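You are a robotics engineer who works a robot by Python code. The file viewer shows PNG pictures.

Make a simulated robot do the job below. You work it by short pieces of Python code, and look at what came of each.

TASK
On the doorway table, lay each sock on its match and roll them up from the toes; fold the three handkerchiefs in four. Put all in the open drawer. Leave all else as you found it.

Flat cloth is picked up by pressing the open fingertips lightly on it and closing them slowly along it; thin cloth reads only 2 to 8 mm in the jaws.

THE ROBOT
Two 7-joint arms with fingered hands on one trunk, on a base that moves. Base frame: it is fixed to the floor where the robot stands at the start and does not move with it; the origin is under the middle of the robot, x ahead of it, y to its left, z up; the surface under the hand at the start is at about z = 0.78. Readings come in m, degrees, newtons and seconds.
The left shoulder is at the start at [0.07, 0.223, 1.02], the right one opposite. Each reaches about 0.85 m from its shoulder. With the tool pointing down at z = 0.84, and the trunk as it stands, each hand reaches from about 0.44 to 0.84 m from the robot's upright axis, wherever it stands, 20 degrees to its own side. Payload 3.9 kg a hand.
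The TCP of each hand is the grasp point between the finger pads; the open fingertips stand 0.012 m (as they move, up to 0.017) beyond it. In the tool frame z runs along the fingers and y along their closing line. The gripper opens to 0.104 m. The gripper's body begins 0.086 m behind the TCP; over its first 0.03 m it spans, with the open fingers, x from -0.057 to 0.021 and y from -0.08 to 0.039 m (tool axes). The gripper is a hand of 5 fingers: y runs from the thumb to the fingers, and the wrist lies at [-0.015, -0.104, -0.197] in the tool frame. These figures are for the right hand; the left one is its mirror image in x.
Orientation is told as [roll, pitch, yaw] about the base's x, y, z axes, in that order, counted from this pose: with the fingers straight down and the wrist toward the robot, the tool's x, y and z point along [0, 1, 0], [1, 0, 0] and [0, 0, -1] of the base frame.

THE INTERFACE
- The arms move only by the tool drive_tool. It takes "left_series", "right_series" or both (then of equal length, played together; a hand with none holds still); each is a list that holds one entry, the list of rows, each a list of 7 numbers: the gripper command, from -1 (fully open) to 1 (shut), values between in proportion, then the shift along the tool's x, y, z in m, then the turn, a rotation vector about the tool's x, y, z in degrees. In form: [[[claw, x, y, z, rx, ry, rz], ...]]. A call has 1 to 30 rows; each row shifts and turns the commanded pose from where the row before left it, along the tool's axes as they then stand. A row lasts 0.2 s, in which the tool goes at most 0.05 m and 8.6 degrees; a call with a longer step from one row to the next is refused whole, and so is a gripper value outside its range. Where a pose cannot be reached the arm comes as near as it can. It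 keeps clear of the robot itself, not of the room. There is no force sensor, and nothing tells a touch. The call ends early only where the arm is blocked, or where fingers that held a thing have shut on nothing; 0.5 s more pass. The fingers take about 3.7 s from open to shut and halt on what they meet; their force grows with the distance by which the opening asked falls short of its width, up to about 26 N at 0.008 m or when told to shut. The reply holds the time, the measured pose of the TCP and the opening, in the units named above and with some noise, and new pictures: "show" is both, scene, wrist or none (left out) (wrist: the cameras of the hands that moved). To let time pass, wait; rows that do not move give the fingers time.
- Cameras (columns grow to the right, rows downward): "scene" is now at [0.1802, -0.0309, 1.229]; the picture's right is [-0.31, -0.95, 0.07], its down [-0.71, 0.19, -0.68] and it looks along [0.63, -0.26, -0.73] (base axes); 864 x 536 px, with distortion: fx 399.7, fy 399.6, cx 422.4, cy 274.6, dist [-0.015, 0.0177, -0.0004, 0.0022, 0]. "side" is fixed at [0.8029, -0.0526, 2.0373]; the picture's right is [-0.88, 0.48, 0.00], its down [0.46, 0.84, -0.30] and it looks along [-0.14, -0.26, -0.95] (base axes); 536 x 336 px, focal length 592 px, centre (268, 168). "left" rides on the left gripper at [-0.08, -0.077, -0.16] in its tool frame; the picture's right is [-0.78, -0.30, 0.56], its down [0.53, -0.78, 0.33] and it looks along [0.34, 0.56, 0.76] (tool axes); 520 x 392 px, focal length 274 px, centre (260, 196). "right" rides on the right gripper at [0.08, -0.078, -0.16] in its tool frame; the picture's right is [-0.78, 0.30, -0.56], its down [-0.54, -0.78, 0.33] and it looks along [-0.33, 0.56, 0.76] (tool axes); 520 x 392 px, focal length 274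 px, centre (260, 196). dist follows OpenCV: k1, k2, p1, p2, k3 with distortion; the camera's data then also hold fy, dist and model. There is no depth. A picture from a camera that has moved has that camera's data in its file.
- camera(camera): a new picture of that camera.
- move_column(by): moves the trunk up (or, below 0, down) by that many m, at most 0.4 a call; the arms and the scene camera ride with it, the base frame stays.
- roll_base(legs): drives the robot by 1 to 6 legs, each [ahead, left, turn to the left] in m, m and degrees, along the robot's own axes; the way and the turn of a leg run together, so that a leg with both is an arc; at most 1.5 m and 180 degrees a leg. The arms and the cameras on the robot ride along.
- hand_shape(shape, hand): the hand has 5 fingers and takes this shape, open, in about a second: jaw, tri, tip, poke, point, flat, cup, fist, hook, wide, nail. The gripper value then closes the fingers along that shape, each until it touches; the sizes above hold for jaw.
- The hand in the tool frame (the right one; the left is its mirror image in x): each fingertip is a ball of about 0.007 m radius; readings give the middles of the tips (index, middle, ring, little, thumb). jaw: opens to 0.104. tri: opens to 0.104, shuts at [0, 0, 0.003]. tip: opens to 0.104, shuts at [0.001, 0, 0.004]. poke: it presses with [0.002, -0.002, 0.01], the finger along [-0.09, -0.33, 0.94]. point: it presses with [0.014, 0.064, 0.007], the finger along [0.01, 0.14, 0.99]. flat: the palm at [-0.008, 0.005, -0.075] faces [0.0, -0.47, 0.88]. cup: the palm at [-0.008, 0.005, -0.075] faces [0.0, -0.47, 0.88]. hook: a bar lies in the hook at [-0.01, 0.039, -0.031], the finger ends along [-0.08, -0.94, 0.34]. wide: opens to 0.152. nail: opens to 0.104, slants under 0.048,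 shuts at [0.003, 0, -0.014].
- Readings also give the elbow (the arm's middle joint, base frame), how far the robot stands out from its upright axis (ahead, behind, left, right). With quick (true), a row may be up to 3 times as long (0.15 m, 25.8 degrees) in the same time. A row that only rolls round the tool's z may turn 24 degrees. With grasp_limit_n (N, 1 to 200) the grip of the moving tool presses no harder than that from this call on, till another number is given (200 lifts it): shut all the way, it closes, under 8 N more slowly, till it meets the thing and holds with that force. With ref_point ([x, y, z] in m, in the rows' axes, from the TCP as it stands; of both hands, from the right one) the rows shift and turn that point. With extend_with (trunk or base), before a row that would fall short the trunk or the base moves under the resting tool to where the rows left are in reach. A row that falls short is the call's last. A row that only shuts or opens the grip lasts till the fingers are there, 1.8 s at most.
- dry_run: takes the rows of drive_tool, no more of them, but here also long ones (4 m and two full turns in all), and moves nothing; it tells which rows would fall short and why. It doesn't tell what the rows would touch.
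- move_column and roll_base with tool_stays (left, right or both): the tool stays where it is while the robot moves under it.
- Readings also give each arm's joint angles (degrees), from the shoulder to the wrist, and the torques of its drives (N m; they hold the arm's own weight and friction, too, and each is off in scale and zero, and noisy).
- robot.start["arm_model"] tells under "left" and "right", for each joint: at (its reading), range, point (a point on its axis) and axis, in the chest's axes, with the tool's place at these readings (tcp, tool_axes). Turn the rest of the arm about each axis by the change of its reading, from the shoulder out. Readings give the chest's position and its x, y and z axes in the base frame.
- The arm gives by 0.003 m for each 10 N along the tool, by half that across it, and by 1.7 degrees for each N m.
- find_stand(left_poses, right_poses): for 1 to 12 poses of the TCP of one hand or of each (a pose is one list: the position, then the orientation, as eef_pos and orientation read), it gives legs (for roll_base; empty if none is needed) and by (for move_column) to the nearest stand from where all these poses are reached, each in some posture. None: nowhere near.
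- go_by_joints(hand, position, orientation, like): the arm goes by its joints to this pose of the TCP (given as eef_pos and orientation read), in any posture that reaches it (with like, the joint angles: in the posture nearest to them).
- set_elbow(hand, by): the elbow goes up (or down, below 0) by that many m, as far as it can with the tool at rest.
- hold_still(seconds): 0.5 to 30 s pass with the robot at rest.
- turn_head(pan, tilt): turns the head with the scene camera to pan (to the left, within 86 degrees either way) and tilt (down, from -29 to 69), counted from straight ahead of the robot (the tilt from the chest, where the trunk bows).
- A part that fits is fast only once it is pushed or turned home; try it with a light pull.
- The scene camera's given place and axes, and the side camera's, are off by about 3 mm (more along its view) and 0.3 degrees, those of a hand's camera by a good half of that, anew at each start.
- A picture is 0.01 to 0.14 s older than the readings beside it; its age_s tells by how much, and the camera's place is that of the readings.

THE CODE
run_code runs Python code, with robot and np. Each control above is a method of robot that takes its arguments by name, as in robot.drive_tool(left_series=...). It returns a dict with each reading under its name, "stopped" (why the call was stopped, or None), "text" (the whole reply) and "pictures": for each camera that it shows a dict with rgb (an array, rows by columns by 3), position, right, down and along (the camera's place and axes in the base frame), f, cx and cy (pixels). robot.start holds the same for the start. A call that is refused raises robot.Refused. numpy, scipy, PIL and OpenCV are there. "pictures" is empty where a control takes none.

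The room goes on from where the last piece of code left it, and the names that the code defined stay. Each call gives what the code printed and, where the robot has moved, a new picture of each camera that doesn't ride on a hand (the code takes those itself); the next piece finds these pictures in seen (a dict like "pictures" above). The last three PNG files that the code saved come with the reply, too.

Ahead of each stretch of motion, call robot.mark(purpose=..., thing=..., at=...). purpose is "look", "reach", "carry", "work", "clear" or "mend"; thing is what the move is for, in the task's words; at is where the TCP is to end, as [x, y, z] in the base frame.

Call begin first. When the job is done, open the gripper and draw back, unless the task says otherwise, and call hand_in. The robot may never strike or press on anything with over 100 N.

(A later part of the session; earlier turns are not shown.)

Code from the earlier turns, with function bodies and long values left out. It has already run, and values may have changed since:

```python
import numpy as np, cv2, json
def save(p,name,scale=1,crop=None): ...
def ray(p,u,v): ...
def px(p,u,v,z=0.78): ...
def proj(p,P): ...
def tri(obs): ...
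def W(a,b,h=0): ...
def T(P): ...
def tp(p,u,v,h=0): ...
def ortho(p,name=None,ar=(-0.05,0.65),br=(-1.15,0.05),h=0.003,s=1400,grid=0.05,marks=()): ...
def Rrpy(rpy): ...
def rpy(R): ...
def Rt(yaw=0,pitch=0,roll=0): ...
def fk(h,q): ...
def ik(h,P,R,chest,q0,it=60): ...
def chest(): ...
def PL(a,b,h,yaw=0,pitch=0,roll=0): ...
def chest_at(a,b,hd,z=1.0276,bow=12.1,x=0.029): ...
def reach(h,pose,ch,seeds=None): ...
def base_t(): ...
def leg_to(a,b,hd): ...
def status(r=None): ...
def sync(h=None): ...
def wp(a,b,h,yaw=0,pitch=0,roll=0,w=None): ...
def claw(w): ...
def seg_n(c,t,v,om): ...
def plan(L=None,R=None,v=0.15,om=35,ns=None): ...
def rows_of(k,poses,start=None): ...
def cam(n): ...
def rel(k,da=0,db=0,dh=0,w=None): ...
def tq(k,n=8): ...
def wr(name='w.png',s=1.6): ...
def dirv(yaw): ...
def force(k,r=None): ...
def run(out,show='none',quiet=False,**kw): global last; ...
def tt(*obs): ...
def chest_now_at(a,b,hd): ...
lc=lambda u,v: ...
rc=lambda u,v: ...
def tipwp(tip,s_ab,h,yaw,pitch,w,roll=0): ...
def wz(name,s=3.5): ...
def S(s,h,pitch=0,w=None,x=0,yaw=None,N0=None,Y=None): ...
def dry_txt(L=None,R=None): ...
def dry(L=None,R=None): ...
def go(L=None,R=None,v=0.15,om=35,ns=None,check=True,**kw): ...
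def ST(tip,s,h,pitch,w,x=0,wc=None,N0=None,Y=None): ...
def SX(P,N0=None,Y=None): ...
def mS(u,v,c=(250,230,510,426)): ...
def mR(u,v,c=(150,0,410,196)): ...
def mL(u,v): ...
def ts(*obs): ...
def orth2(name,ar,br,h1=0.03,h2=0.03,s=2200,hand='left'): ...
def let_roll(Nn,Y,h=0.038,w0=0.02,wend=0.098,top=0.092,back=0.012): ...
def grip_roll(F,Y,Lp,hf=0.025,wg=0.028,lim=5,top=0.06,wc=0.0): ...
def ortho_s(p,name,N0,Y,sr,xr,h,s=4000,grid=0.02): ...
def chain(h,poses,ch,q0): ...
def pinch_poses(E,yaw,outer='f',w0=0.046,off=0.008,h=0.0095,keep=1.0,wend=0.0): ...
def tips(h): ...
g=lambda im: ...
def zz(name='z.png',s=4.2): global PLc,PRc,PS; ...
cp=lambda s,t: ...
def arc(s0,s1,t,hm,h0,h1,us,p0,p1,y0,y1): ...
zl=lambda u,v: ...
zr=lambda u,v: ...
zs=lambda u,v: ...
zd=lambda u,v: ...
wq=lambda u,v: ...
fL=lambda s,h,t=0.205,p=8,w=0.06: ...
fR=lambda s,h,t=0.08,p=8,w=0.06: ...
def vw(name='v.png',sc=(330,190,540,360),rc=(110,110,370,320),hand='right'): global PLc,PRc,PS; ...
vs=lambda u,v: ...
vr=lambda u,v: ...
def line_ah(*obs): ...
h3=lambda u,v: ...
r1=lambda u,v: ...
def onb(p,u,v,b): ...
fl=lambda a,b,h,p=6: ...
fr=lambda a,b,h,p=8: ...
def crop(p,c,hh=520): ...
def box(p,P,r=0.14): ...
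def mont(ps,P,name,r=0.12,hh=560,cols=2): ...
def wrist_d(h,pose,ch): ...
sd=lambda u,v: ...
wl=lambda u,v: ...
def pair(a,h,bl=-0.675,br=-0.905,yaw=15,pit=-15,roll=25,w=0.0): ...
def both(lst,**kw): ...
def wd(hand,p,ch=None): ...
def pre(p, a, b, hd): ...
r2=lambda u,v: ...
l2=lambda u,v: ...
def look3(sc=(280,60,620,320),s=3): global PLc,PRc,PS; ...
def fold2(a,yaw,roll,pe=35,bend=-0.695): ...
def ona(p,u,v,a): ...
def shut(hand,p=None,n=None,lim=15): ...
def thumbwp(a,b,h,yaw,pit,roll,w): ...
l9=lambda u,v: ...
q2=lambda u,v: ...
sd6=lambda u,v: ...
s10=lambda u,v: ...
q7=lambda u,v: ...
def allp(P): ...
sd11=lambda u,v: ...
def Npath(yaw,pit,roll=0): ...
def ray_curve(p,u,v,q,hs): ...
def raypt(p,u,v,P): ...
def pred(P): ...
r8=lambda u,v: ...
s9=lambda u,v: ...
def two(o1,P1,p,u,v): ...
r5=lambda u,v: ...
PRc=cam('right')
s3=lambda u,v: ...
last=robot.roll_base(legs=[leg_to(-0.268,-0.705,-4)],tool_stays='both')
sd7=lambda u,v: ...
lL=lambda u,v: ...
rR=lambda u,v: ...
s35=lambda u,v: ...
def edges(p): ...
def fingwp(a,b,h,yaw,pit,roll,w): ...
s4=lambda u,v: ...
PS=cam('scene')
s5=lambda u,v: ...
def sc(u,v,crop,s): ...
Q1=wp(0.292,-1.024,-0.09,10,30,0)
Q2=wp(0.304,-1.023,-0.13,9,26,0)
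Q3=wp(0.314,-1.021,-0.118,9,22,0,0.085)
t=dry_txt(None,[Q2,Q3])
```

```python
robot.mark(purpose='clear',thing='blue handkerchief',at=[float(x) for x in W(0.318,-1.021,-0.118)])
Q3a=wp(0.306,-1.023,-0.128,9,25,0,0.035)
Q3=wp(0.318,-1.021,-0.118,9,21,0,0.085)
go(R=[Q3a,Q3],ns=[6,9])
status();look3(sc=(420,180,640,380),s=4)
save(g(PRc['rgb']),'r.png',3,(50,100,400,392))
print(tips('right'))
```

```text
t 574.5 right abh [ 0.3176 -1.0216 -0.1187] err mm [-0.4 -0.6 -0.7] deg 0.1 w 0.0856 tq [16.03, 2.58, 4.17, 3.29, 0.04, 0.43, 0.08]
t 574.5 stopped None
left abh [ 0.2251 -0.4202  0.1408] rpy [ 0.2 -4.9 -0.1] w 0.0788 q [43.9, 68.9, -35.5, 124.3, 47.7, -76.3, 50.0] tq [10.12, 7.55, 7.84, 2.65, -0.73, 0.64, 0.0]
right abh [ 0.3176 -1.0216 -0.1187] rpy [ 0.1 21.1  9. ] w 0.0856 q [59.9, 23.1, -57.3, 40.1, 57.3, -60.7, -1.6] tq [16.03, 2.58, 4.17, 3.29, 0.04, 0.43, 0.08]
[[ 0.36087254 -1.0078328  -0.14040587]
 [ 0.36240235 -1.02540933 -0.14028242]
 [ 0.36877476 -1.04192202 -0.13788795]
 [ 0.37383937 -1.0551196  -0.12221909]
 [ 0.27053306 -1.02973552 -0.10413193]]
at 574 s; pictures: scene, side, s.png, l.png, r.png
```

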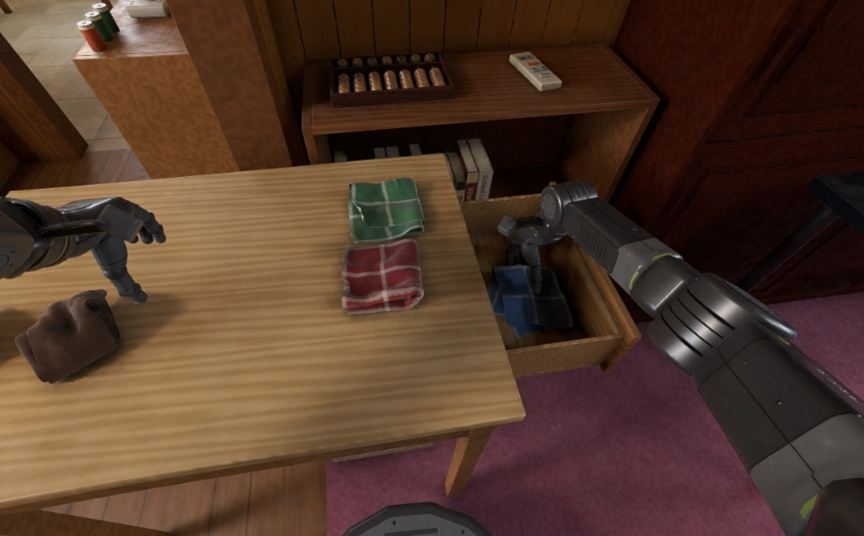

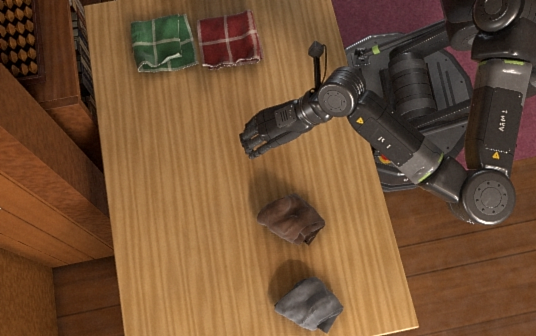

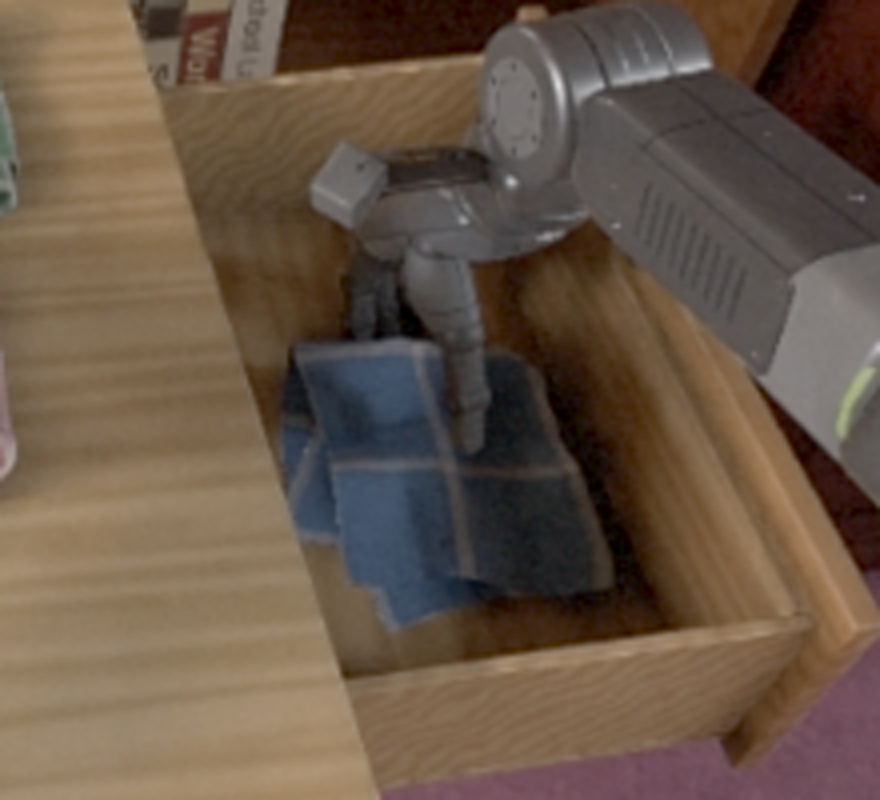

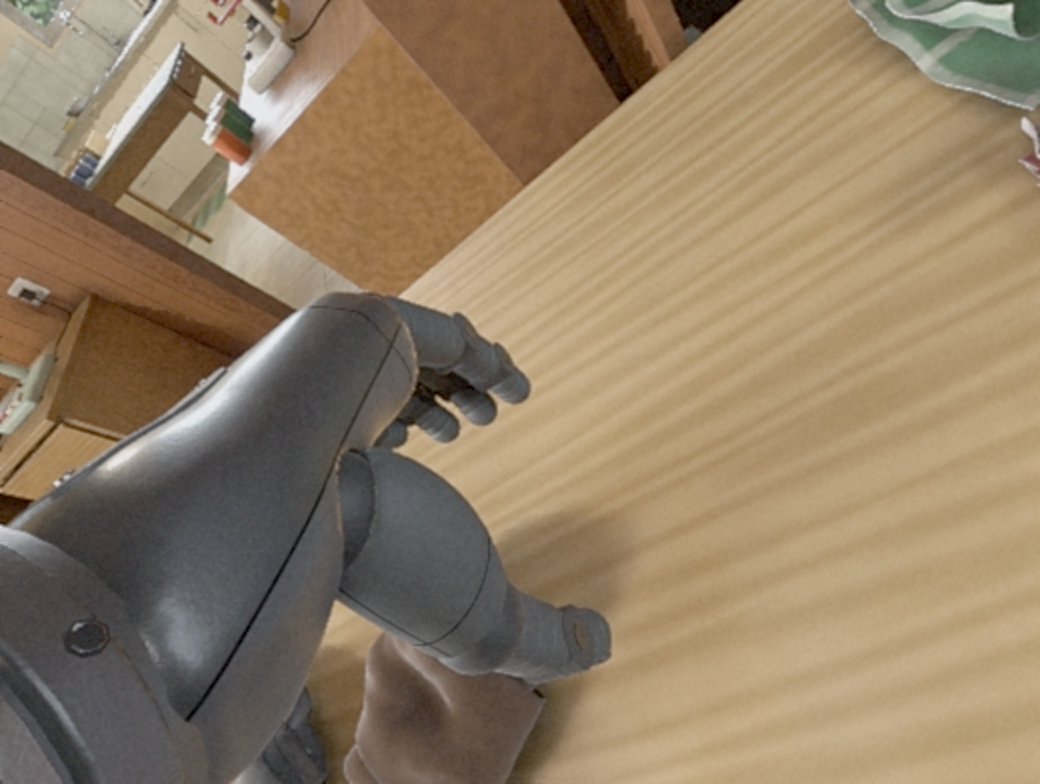

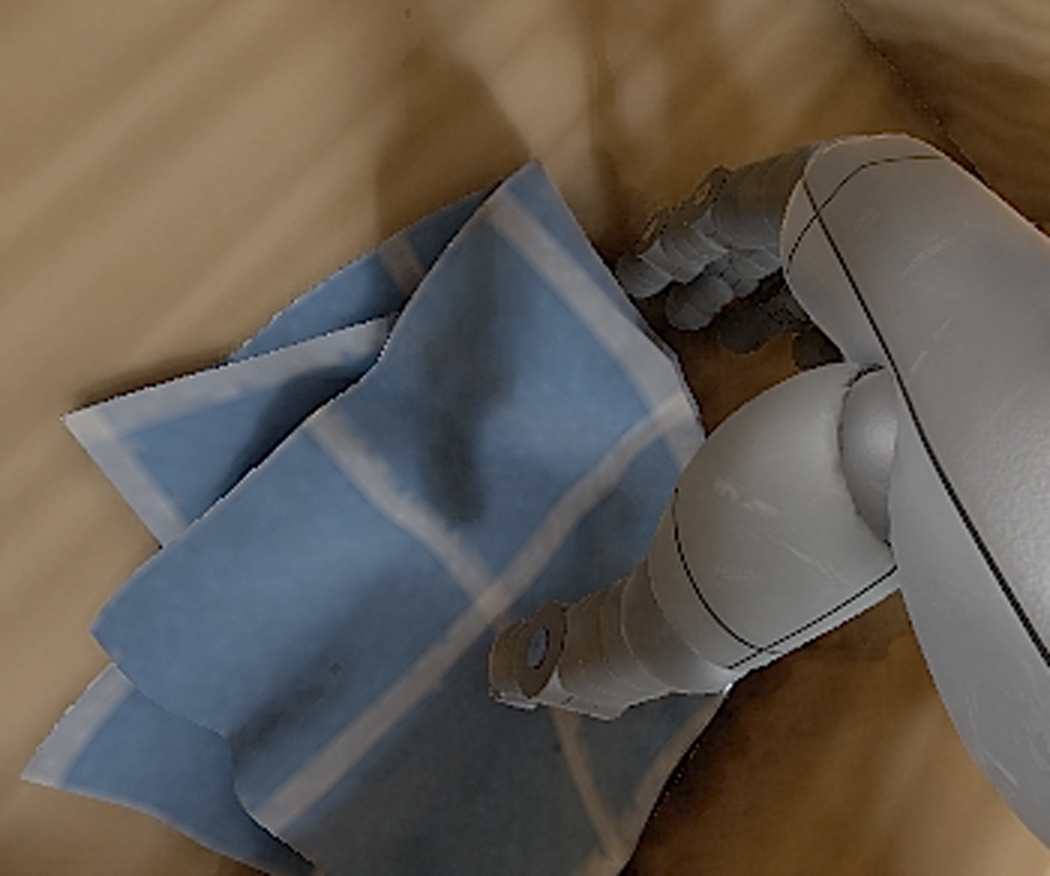

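```python
PRb=PRc
go(R=[wp(0.322,-1.02,-0.06,12,16,0),wp(0.30,-1.01,0.03,25,0,0,0.07)],v=0.14,om=35)
status();look3(sc=(420,180,640,380),s=4)
```

```text
t 576.3 right abh [ 0.2987 -1.0102  0.0297] err mm [-1.3 -0.2 -0.3] deg 0.3 w 0.06 tq [14.33, 3.83, 7.12, 2.73, 0.21, 0.64, 0.06]
t 576.3 stopped None
left abh [ 0.2248 -0.4204  0.141 ] rpy [ 0.2 -4.9 -0.1] w 0.0788 q [43.9, 68.8, -35.6, 124.2, 47.7, -76.3, 49.9] tq [10.25, 7.37, 7.81, 2.88, -0.75, 0.61, -0.01]
right abh [ 0.2987 -1.0102  0.0297] rpy [ 0.   0.3 24.9] w 0.06 q [55.1, 46.2, -50.7, 84.1, 64.3, -58.5, -1.9] tq [14.33, 3.83, 7.12, 2.73, 0.21, 0.64, 0.06]
at 576 s; pictures: scene, side, s.png, l.png, r.png
```

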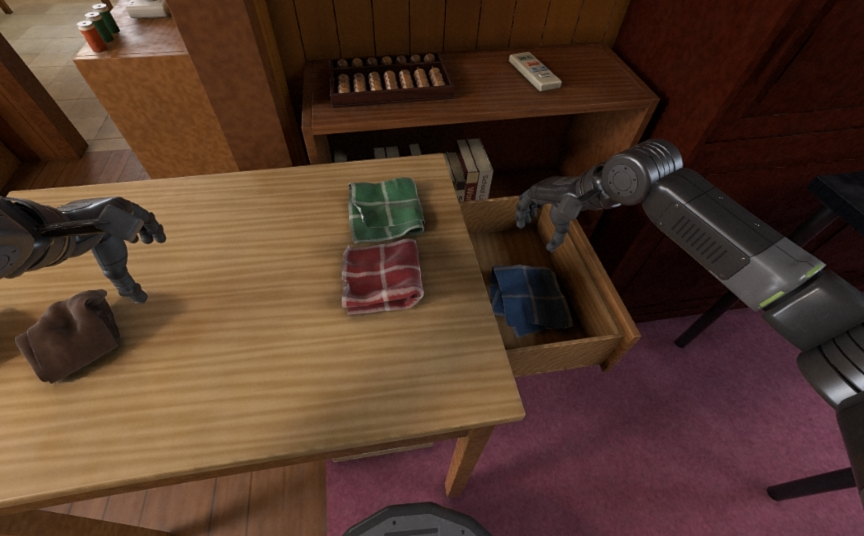

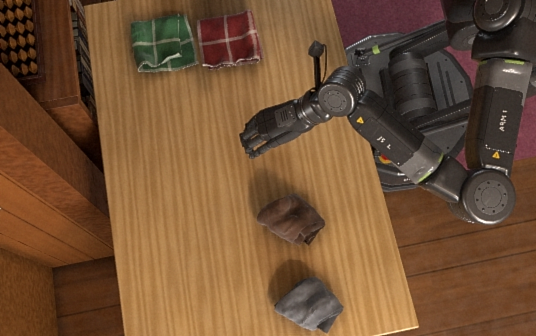

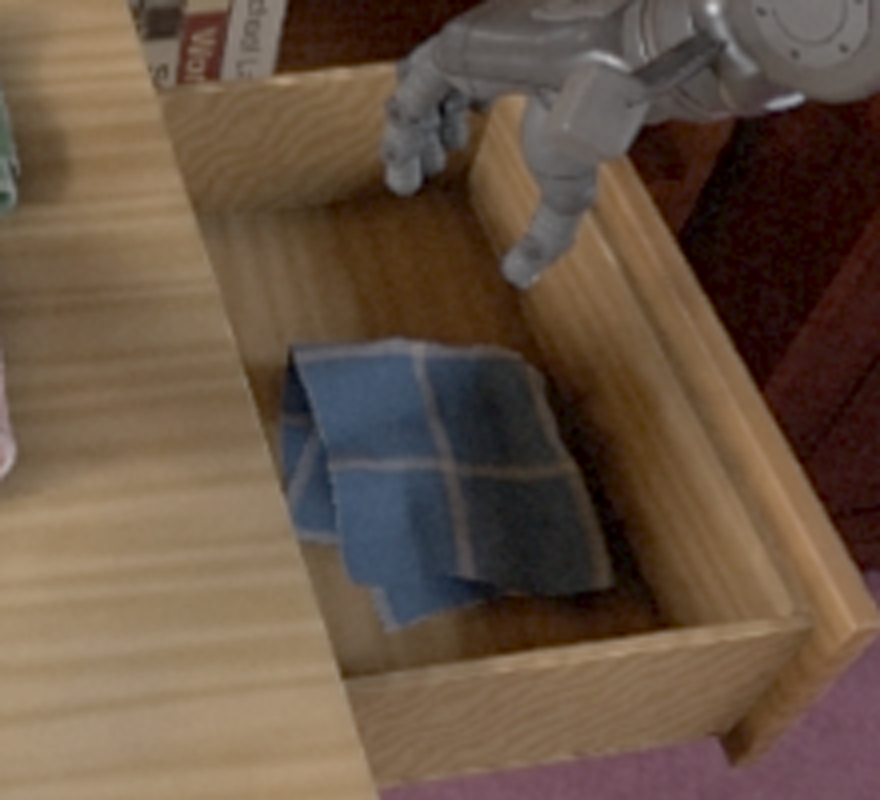

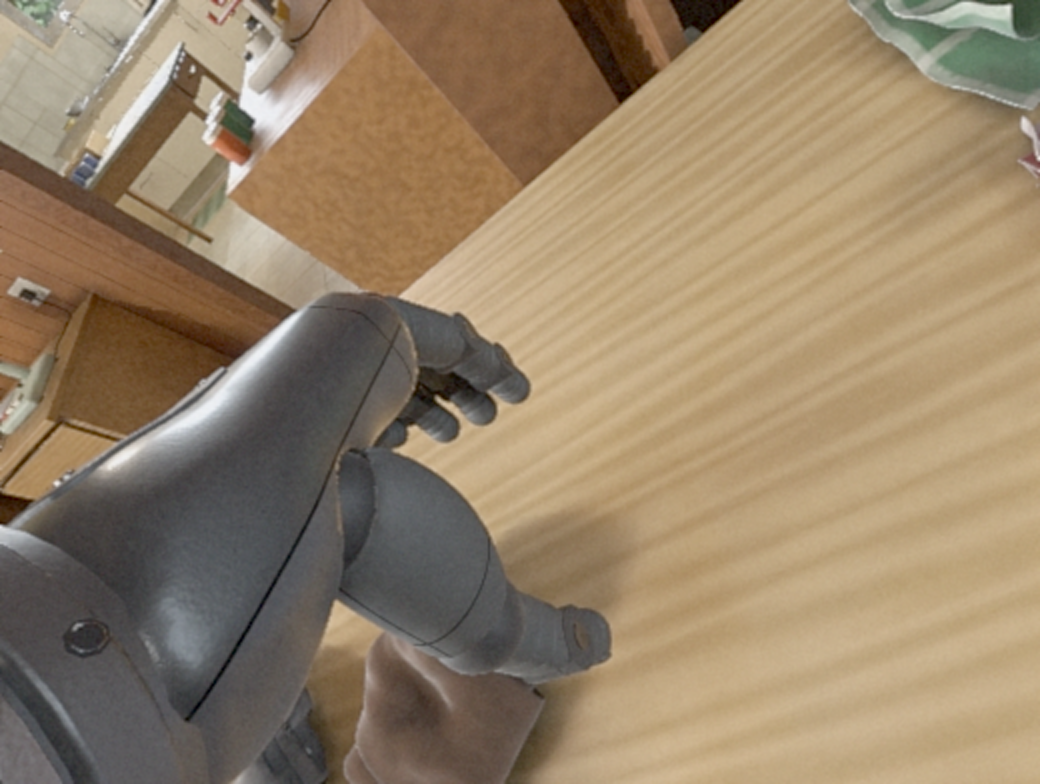

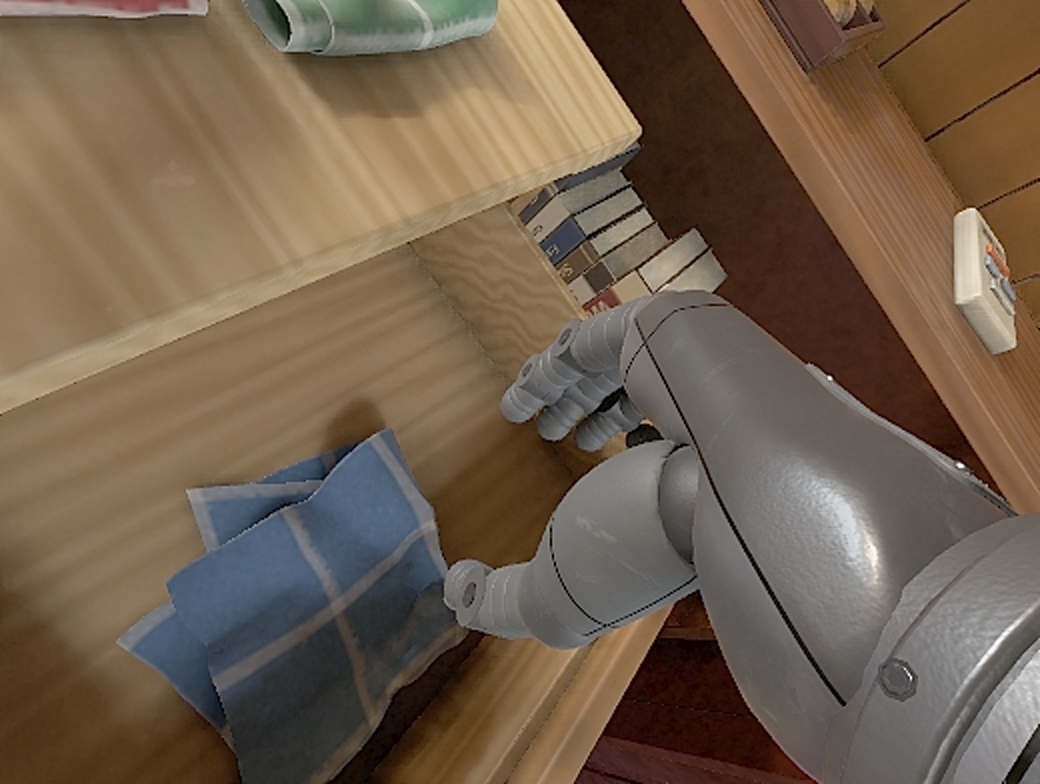

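```python
def rb(u,v): return (PRb,50+u/3,100+v/3)
cr=(420,180,640,380)
print('A');tt(rb(63,416),r2(187,490))
print('top');tt(rb(91,630),r2(166,585),sc(350,580,cr,4))
print('c');tt(rb(21,776),r2(117,643),sc(392,630,cr,4))
print('crL');tt(rb(534,158),r2(387,429),sc(290,346,cr,4))
print('cross');tt(rb(487,605),r2(338,605),sc(448,467,cr,4))
print('topmid');tt(rb(262,822),r2(222,686),sc(465,575,cr,4))
print('loop end',tp(PS,420+612/4,180+586/4,-0.145),'crR',tp(PS,420+535/4,180+362/4,-0.135))
ortho(PRc,'o.png',ar=(0.12,0.40),br=(-1.13,-0.86),h=-0.143,s=3400,grid=0.02)
ortho(PS,'o2.png',ar=(0.12,0.40),br=(-1.13,-0.86),h=-0.143,s=3400,grid=0.02)
save(g(PRc['rgb']),'r.png',5,(40,195,260,392))
```

```text
A
[ 0.2517 -0.9305 -0.1445] [0.2 0.2]
top
[ 0.2203 -0.9639 -0.1486] [0.3 1.5 1.6]
c
[ 0.1909 -0.9742 -0.1494] [1.  0.4 1. ]
crL
[ 0.3575 -0.9653 -0.1276] [0.9 1.  0.2]
cross
[ 0.2723 -1.0284 -0.1352] [0.9 1.3 0.5]
topmid
[ 0.2102 -1.0187 -0.1394] [1.6 2.6 1.3]
loop end [ 0.1951 -1.0907 -0.145 ] crR [ 0.3313 -1.0984 -0.135 ]
at 576 s; pictures: o.png, o2.png, r.png
```

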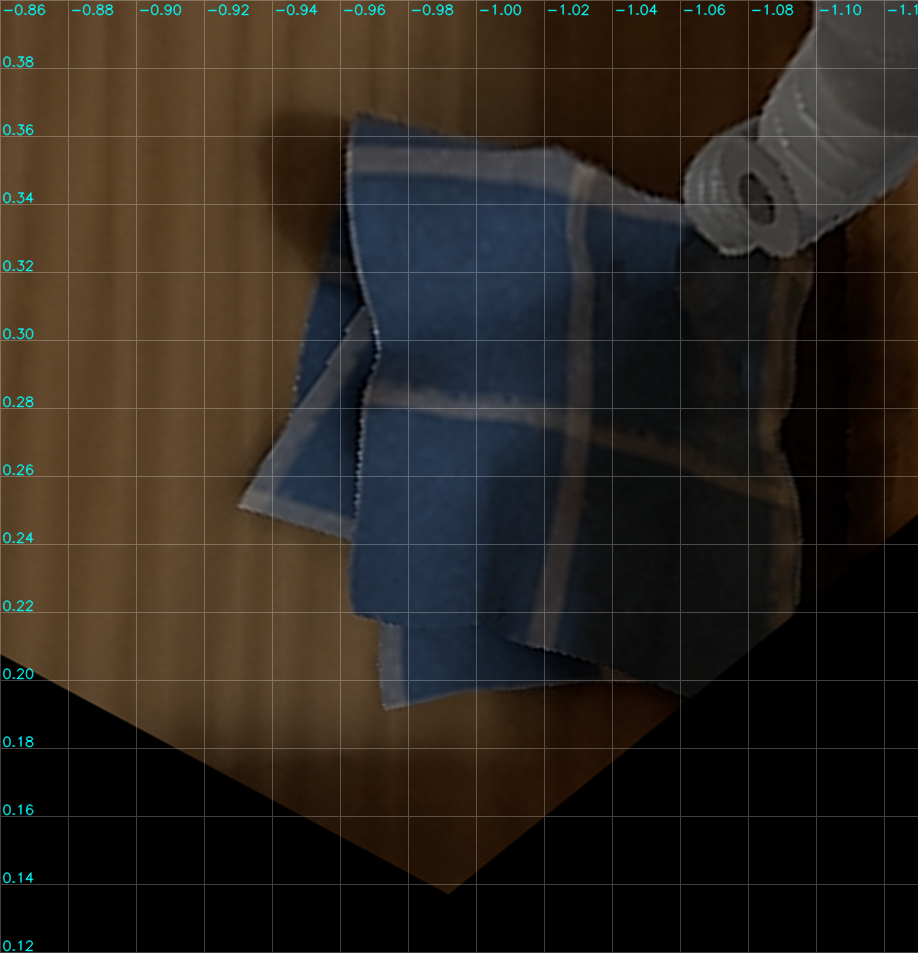

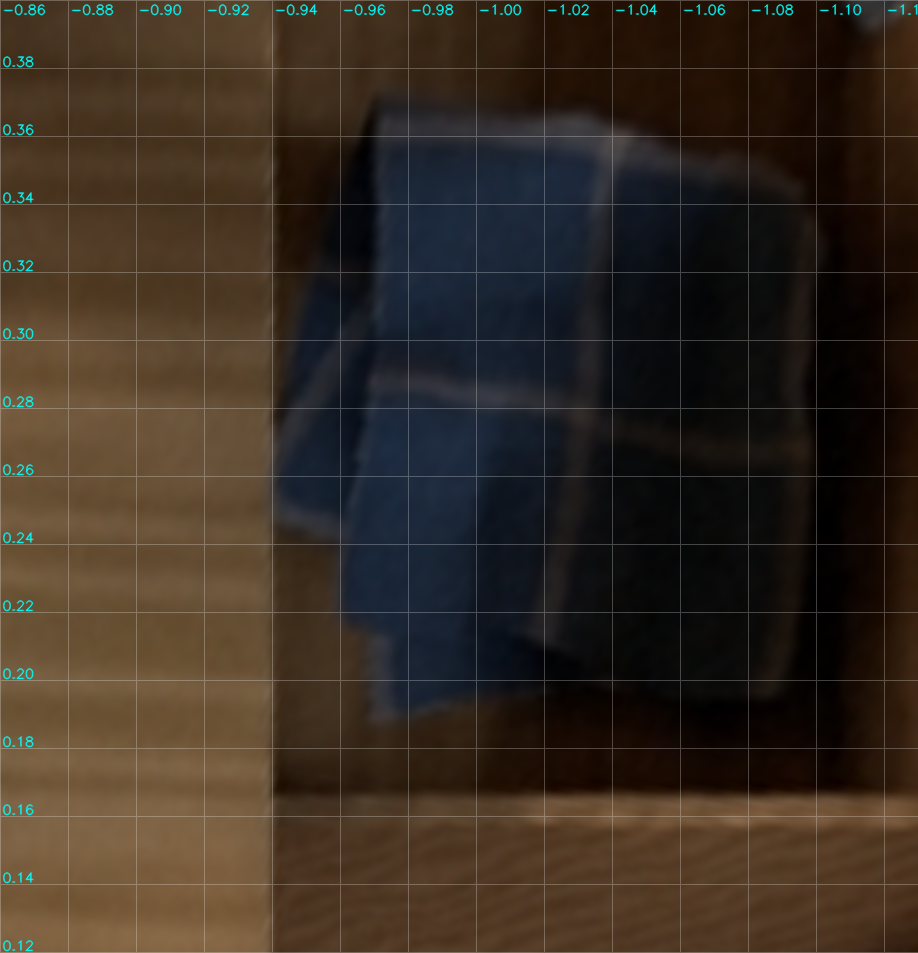

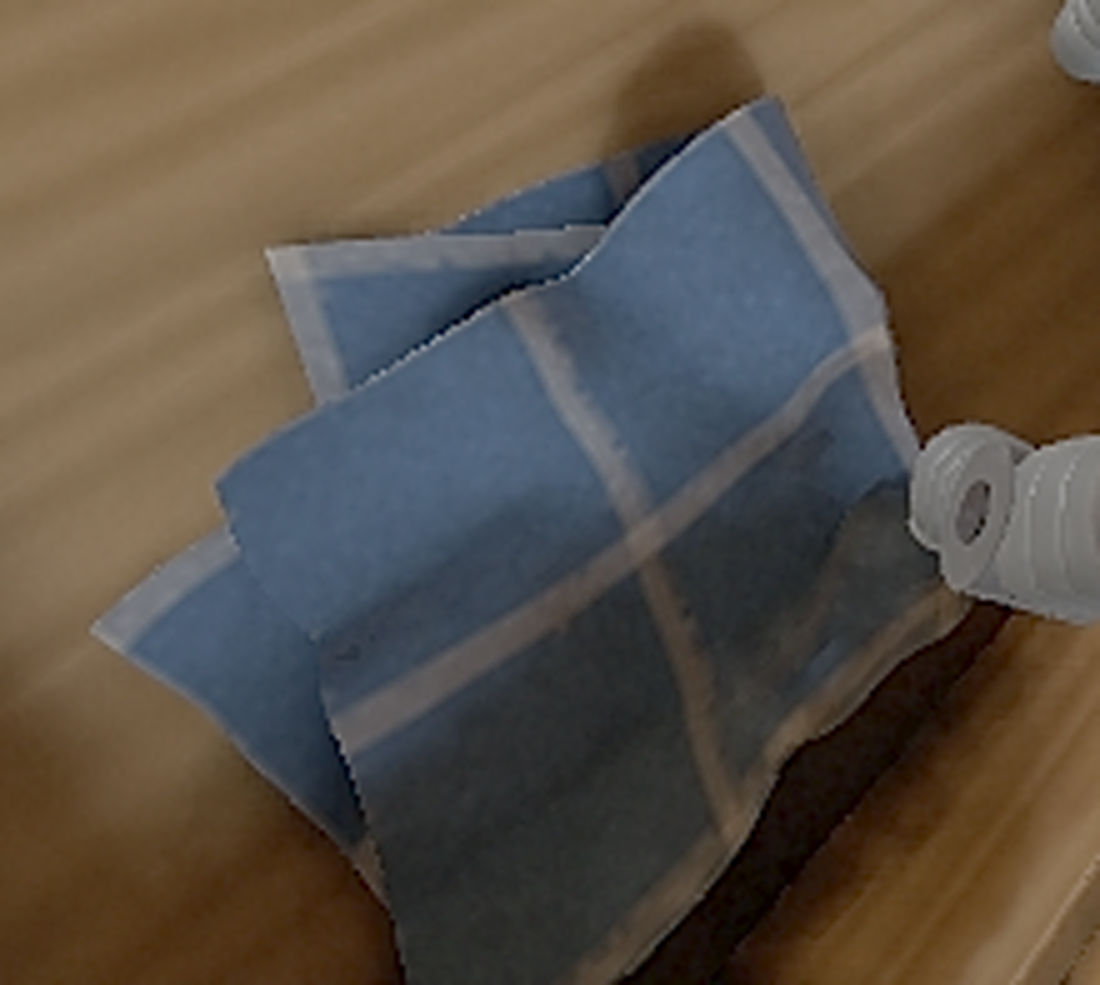

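```python
PSd=cam('side')
ortho(PSd,'o.png',ar=(0.15,0.53),br=(-0.92,-0.6),h=0.015,s=2600,grid=0.02)
ortho(PS,'o2.png',ar=(0.15,0.53),br=(-0.92,-0.6),h=0.015,s=2600,grid=0.02)
def pickseq(a0,b0,a1,Y,r):
    f=(-0.832-b0)/(-0.886-b0)
    return [fingwp(a0,b0,0.07,Y,3,r,0.06),fingwp(a0,b0,0.0095,Y,3,r,0.06),fingwp(a0+(a1-a0)*f,-0.832,0.0095,Y,2,r,0.06),
            fingwp(a1,-0.86,0.0095,Y,-20,r,0.06),fingwp(a1,-0.886,0.0095,Y,-43,r,0.06),fingwp(a1,-0.891,0.0095,Y,-45,r,0.02),fingwp(a1,-0.899,0.014,Y,-45,r,0.0)]
for Y in (76,82,88):
  for r in (0,-8,-15):
    print(Y,r,dry_txt(None,pickseq(0.262,-0.757,0.262,Y,r)).split('\n')[0][:200])
print(T(last['left_elbow']),T(last['chest position']))
```

```text
76 0 every row is in reach
76 -8 every row is in reach
76 -15 every row is in reach
82 0 every row is in reach
82 -8 every row is in reach
82 -15 every row is in reach
88 0 every row is in reach
88 -8 every row is in reach
88 -15 every row is in reach
[-0.10105517 -0.19228753  0.261     ] [-0.2724072  -0.70567523  0.3523    ]
at 576 s; pictures: scene, side, o.png, o2.png
```

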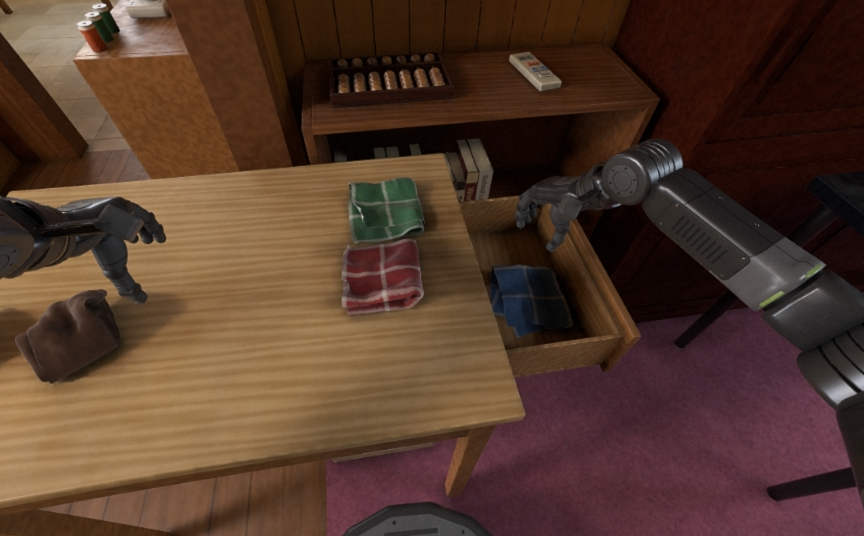

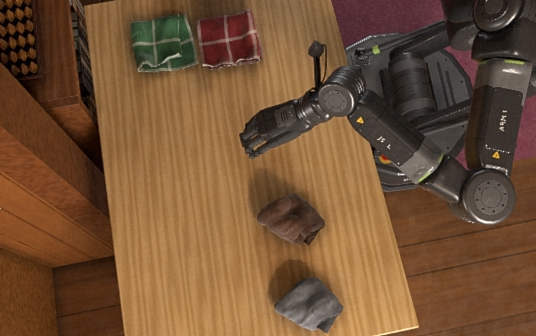

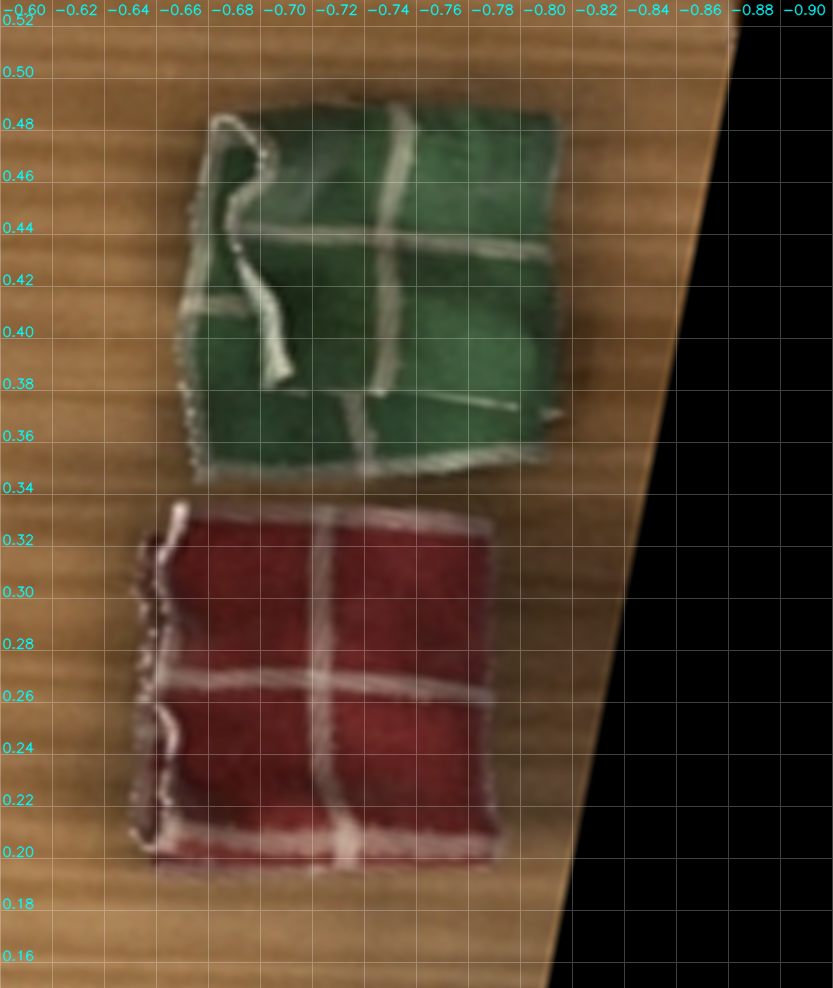

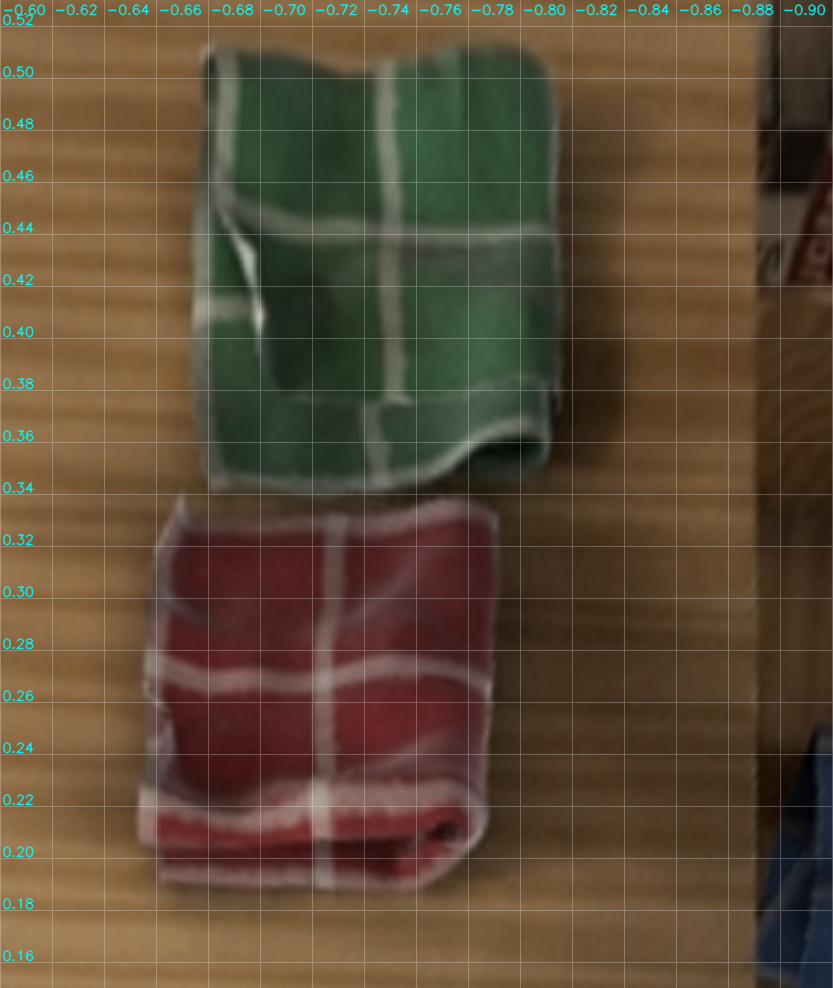

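```python
SQ=pickseq(0.262,-0.751,0.255,88,0)
robot.mark(purpose='reach',thing='red handkerchief',at=[float(x) for x in SQ[1][0]])
go(R=[wp(0.28,-0.90,0.08,58,2,0,0.06),SQ[0],fingwp(0.262,-0.751,0.03,88,3,0,0.06)],v=0.16,om=40)
go(R=[SQ[1]],v=0.04)
status();look3(sc=(300,160,560,360),s=4);print(tips('right'))
```

```text
t 579.3 right abh [ 0.2577 -0.7881  0.0346] err mm [-1.  -0.4 -0.8] deg 0.2 w 0.0596 tq [16.19, -0.84, 6.44, 2.86, 0.65, 0.5, 0.02]
t 580.2 right abh [ 0.2579 -0.7877  0.0155] err mm [-0.8 -0.   0.6] deg 0.1 w 0.0596 tq [14.48, 0.47, 6.1, 3.08, 0.43, 0.38, 0.0]
t 580.2 stopped None
left abh [ 0.225  -0.4199  0.1409] rpy [ 0.2 -4.9 -0.1] w 0.0788 q [44.0, 68.9, -35.5, 124.4, 47.8, -76.5, 49.9] tq [10.02, 7.59, 7.76, 2.56, -0.75, 0.68, -0.02]
right abh [ 0.2579 -0.7877  0.0155] rpy [ 0.1  3.  87.9] w 0.0596 q [64.1, 20.9, -60.7, 71.1, 84.5, -74.4, -53.3] tq [14.48, 0.47, 6.1, 3.08, 0.43, 0.38, 0.0]
[[ 0.25324826 -0.75070502  0.00887524]
 [ 0.27061161 -0.75207989  0.01008514]
 [ 0.28728053 -0.75068964  0.01385665]
 [ 0.30174547 -0.74972496  0.02516881]
 [ 0.2563141  -0.82546615  0.01467726]]
at 580 s; pictures: scene, side, s.png, l.png, r.png
```

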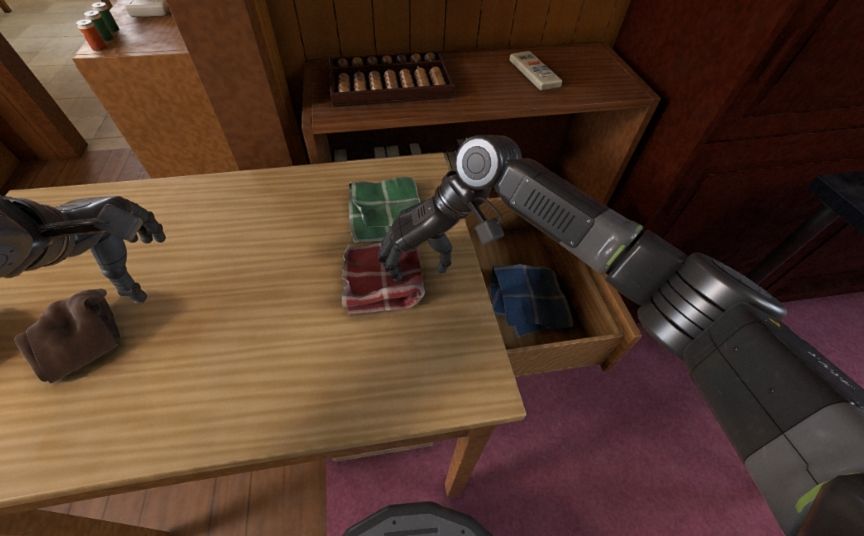

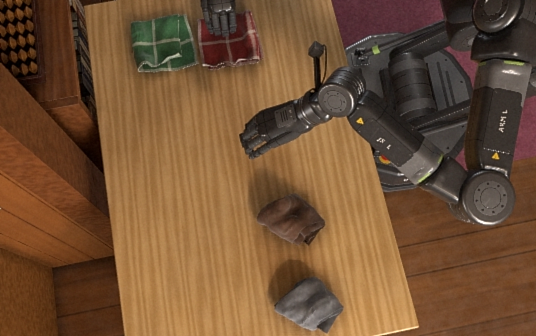

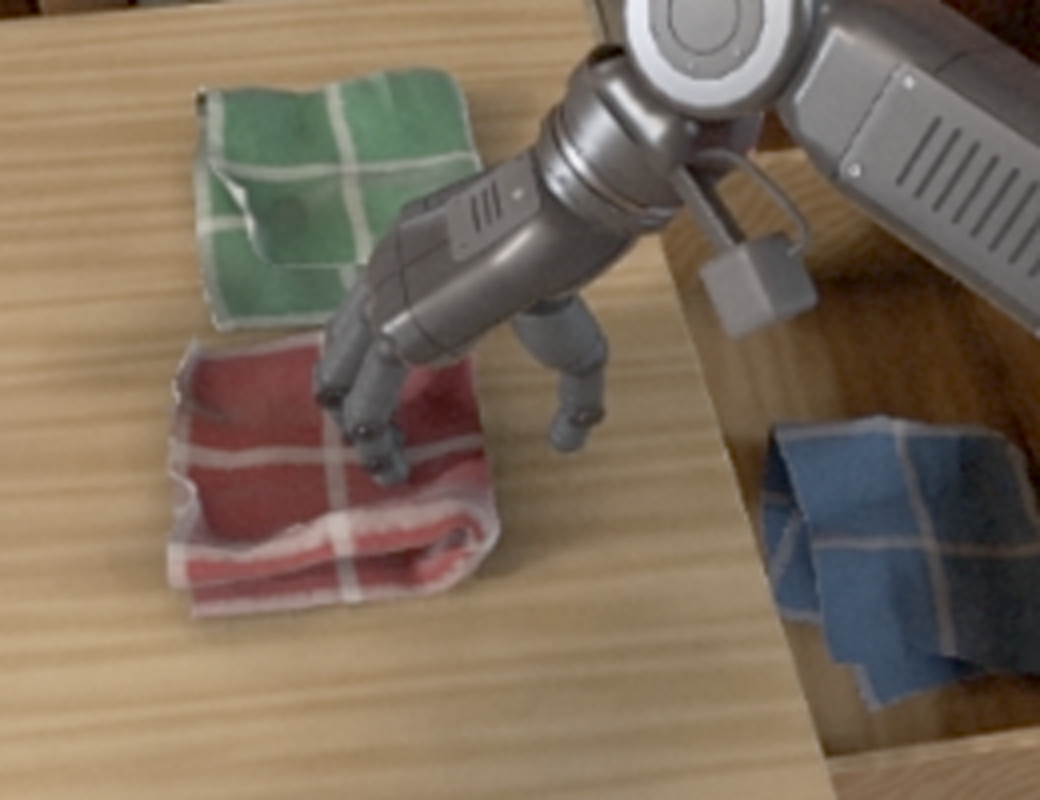

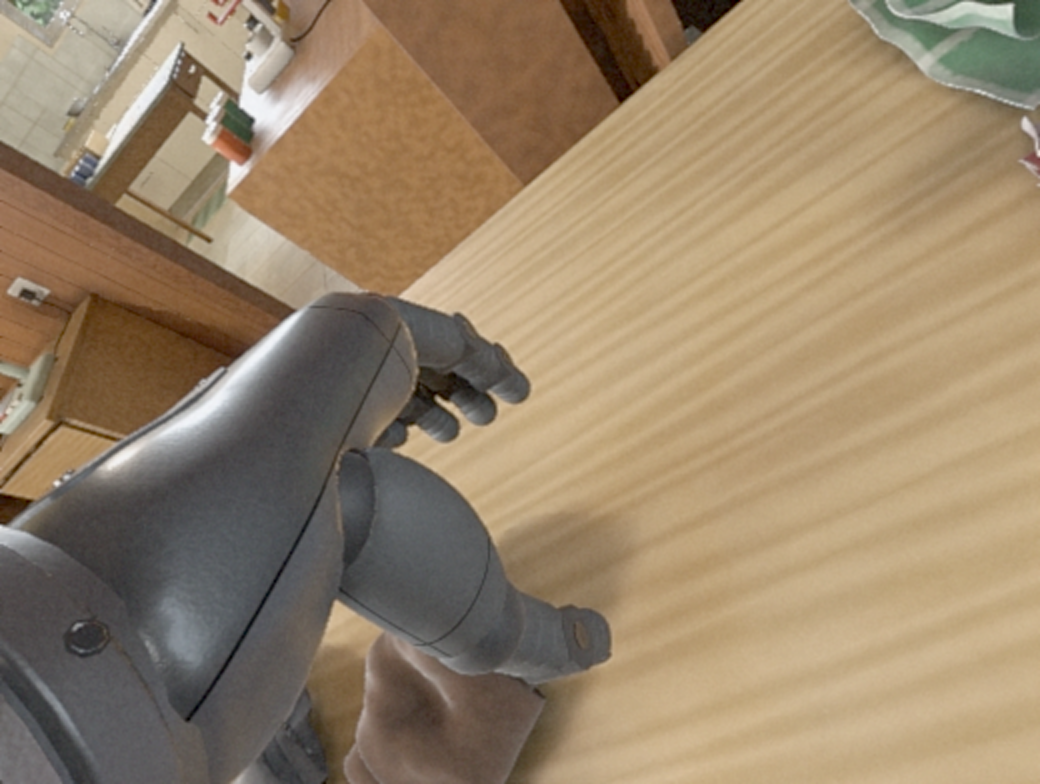

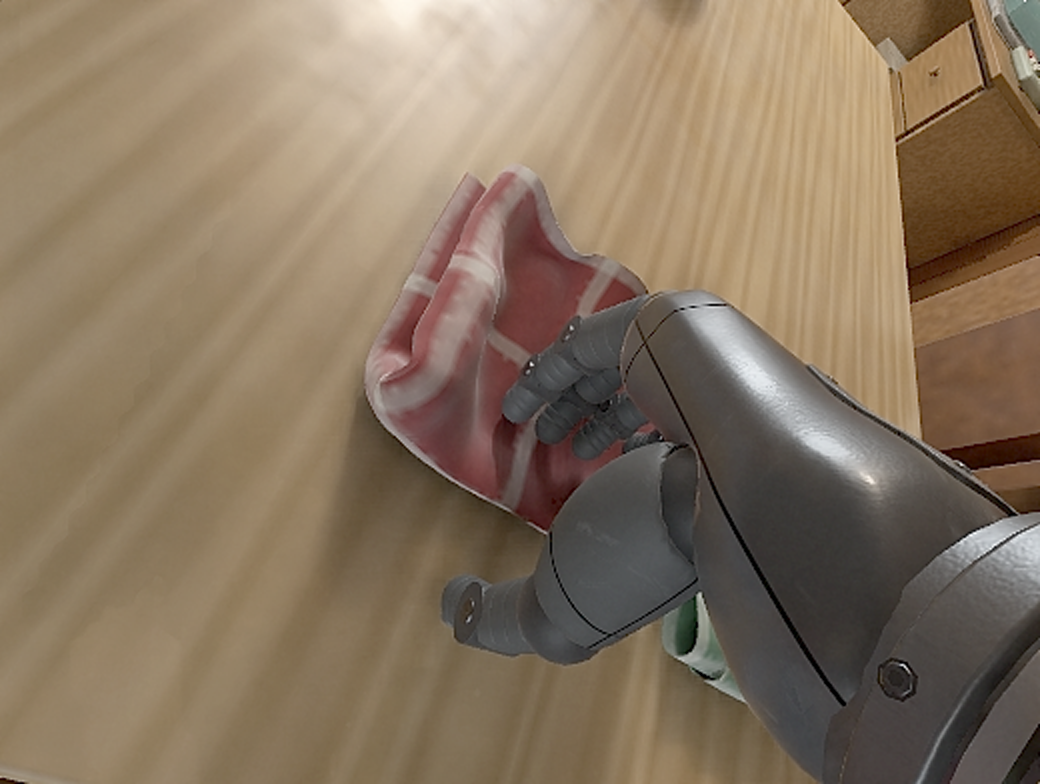

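```python
robot.mark(purpose='work',thing='red handkerchief',at=[float(x) for x in SQ[4][0]])
go(R=[SQ[2],SQ[3],SQ[4]],v=0.07,om=25)
status();look3(sc=(330,160,590,360),s=4);print(tips('right'))
```

```text
t 584.1 right abh [ 0.2516 -0.9158 -0.0132] err mm [-0.3 -0.5 -0. ] deg 0.1 w 0.0592 tq [14.32, 3.55, 3.32, 4.12, 1.03, -0.15, 0.09]
t 584.1 stopped None
left abh [ 0.2249 -0.4203  0.141 ] rpy [ 0.2 -4.9 -0.1] w 0.0788 q [44.0, 68.9, -35.4, 124.3, 47.9, -76.4, 49.9] tq [9.76, 7.99, 7.82, 2.54, -0.72, 0.64, -0.02]
right abh [ 0.2516 -0.9158 -0.0132] rpy [ -0.1 -43.1  88. ] w 0.0592 q [52.1, 24.3, -34.2, 32.6, 120.8, -93.3, -106.8] tq [14.32, 3.55, 3.32, 4.12, 1.03, -0.15, 0.09]
[[ 0.24670787 -0.88531954  0.00871005]
 [ 0.26300497 -0.88572645  0.00780506]
 [ 0.28058067 -0.88929918  0.01316048]
 [ 0.29470248 -0.89694602  0.02211761]
 [ 0.25054939 -0.94140905 -0.04100413]]
at 584 s; pictures: scene, side, s.png, l.png, r.png
```

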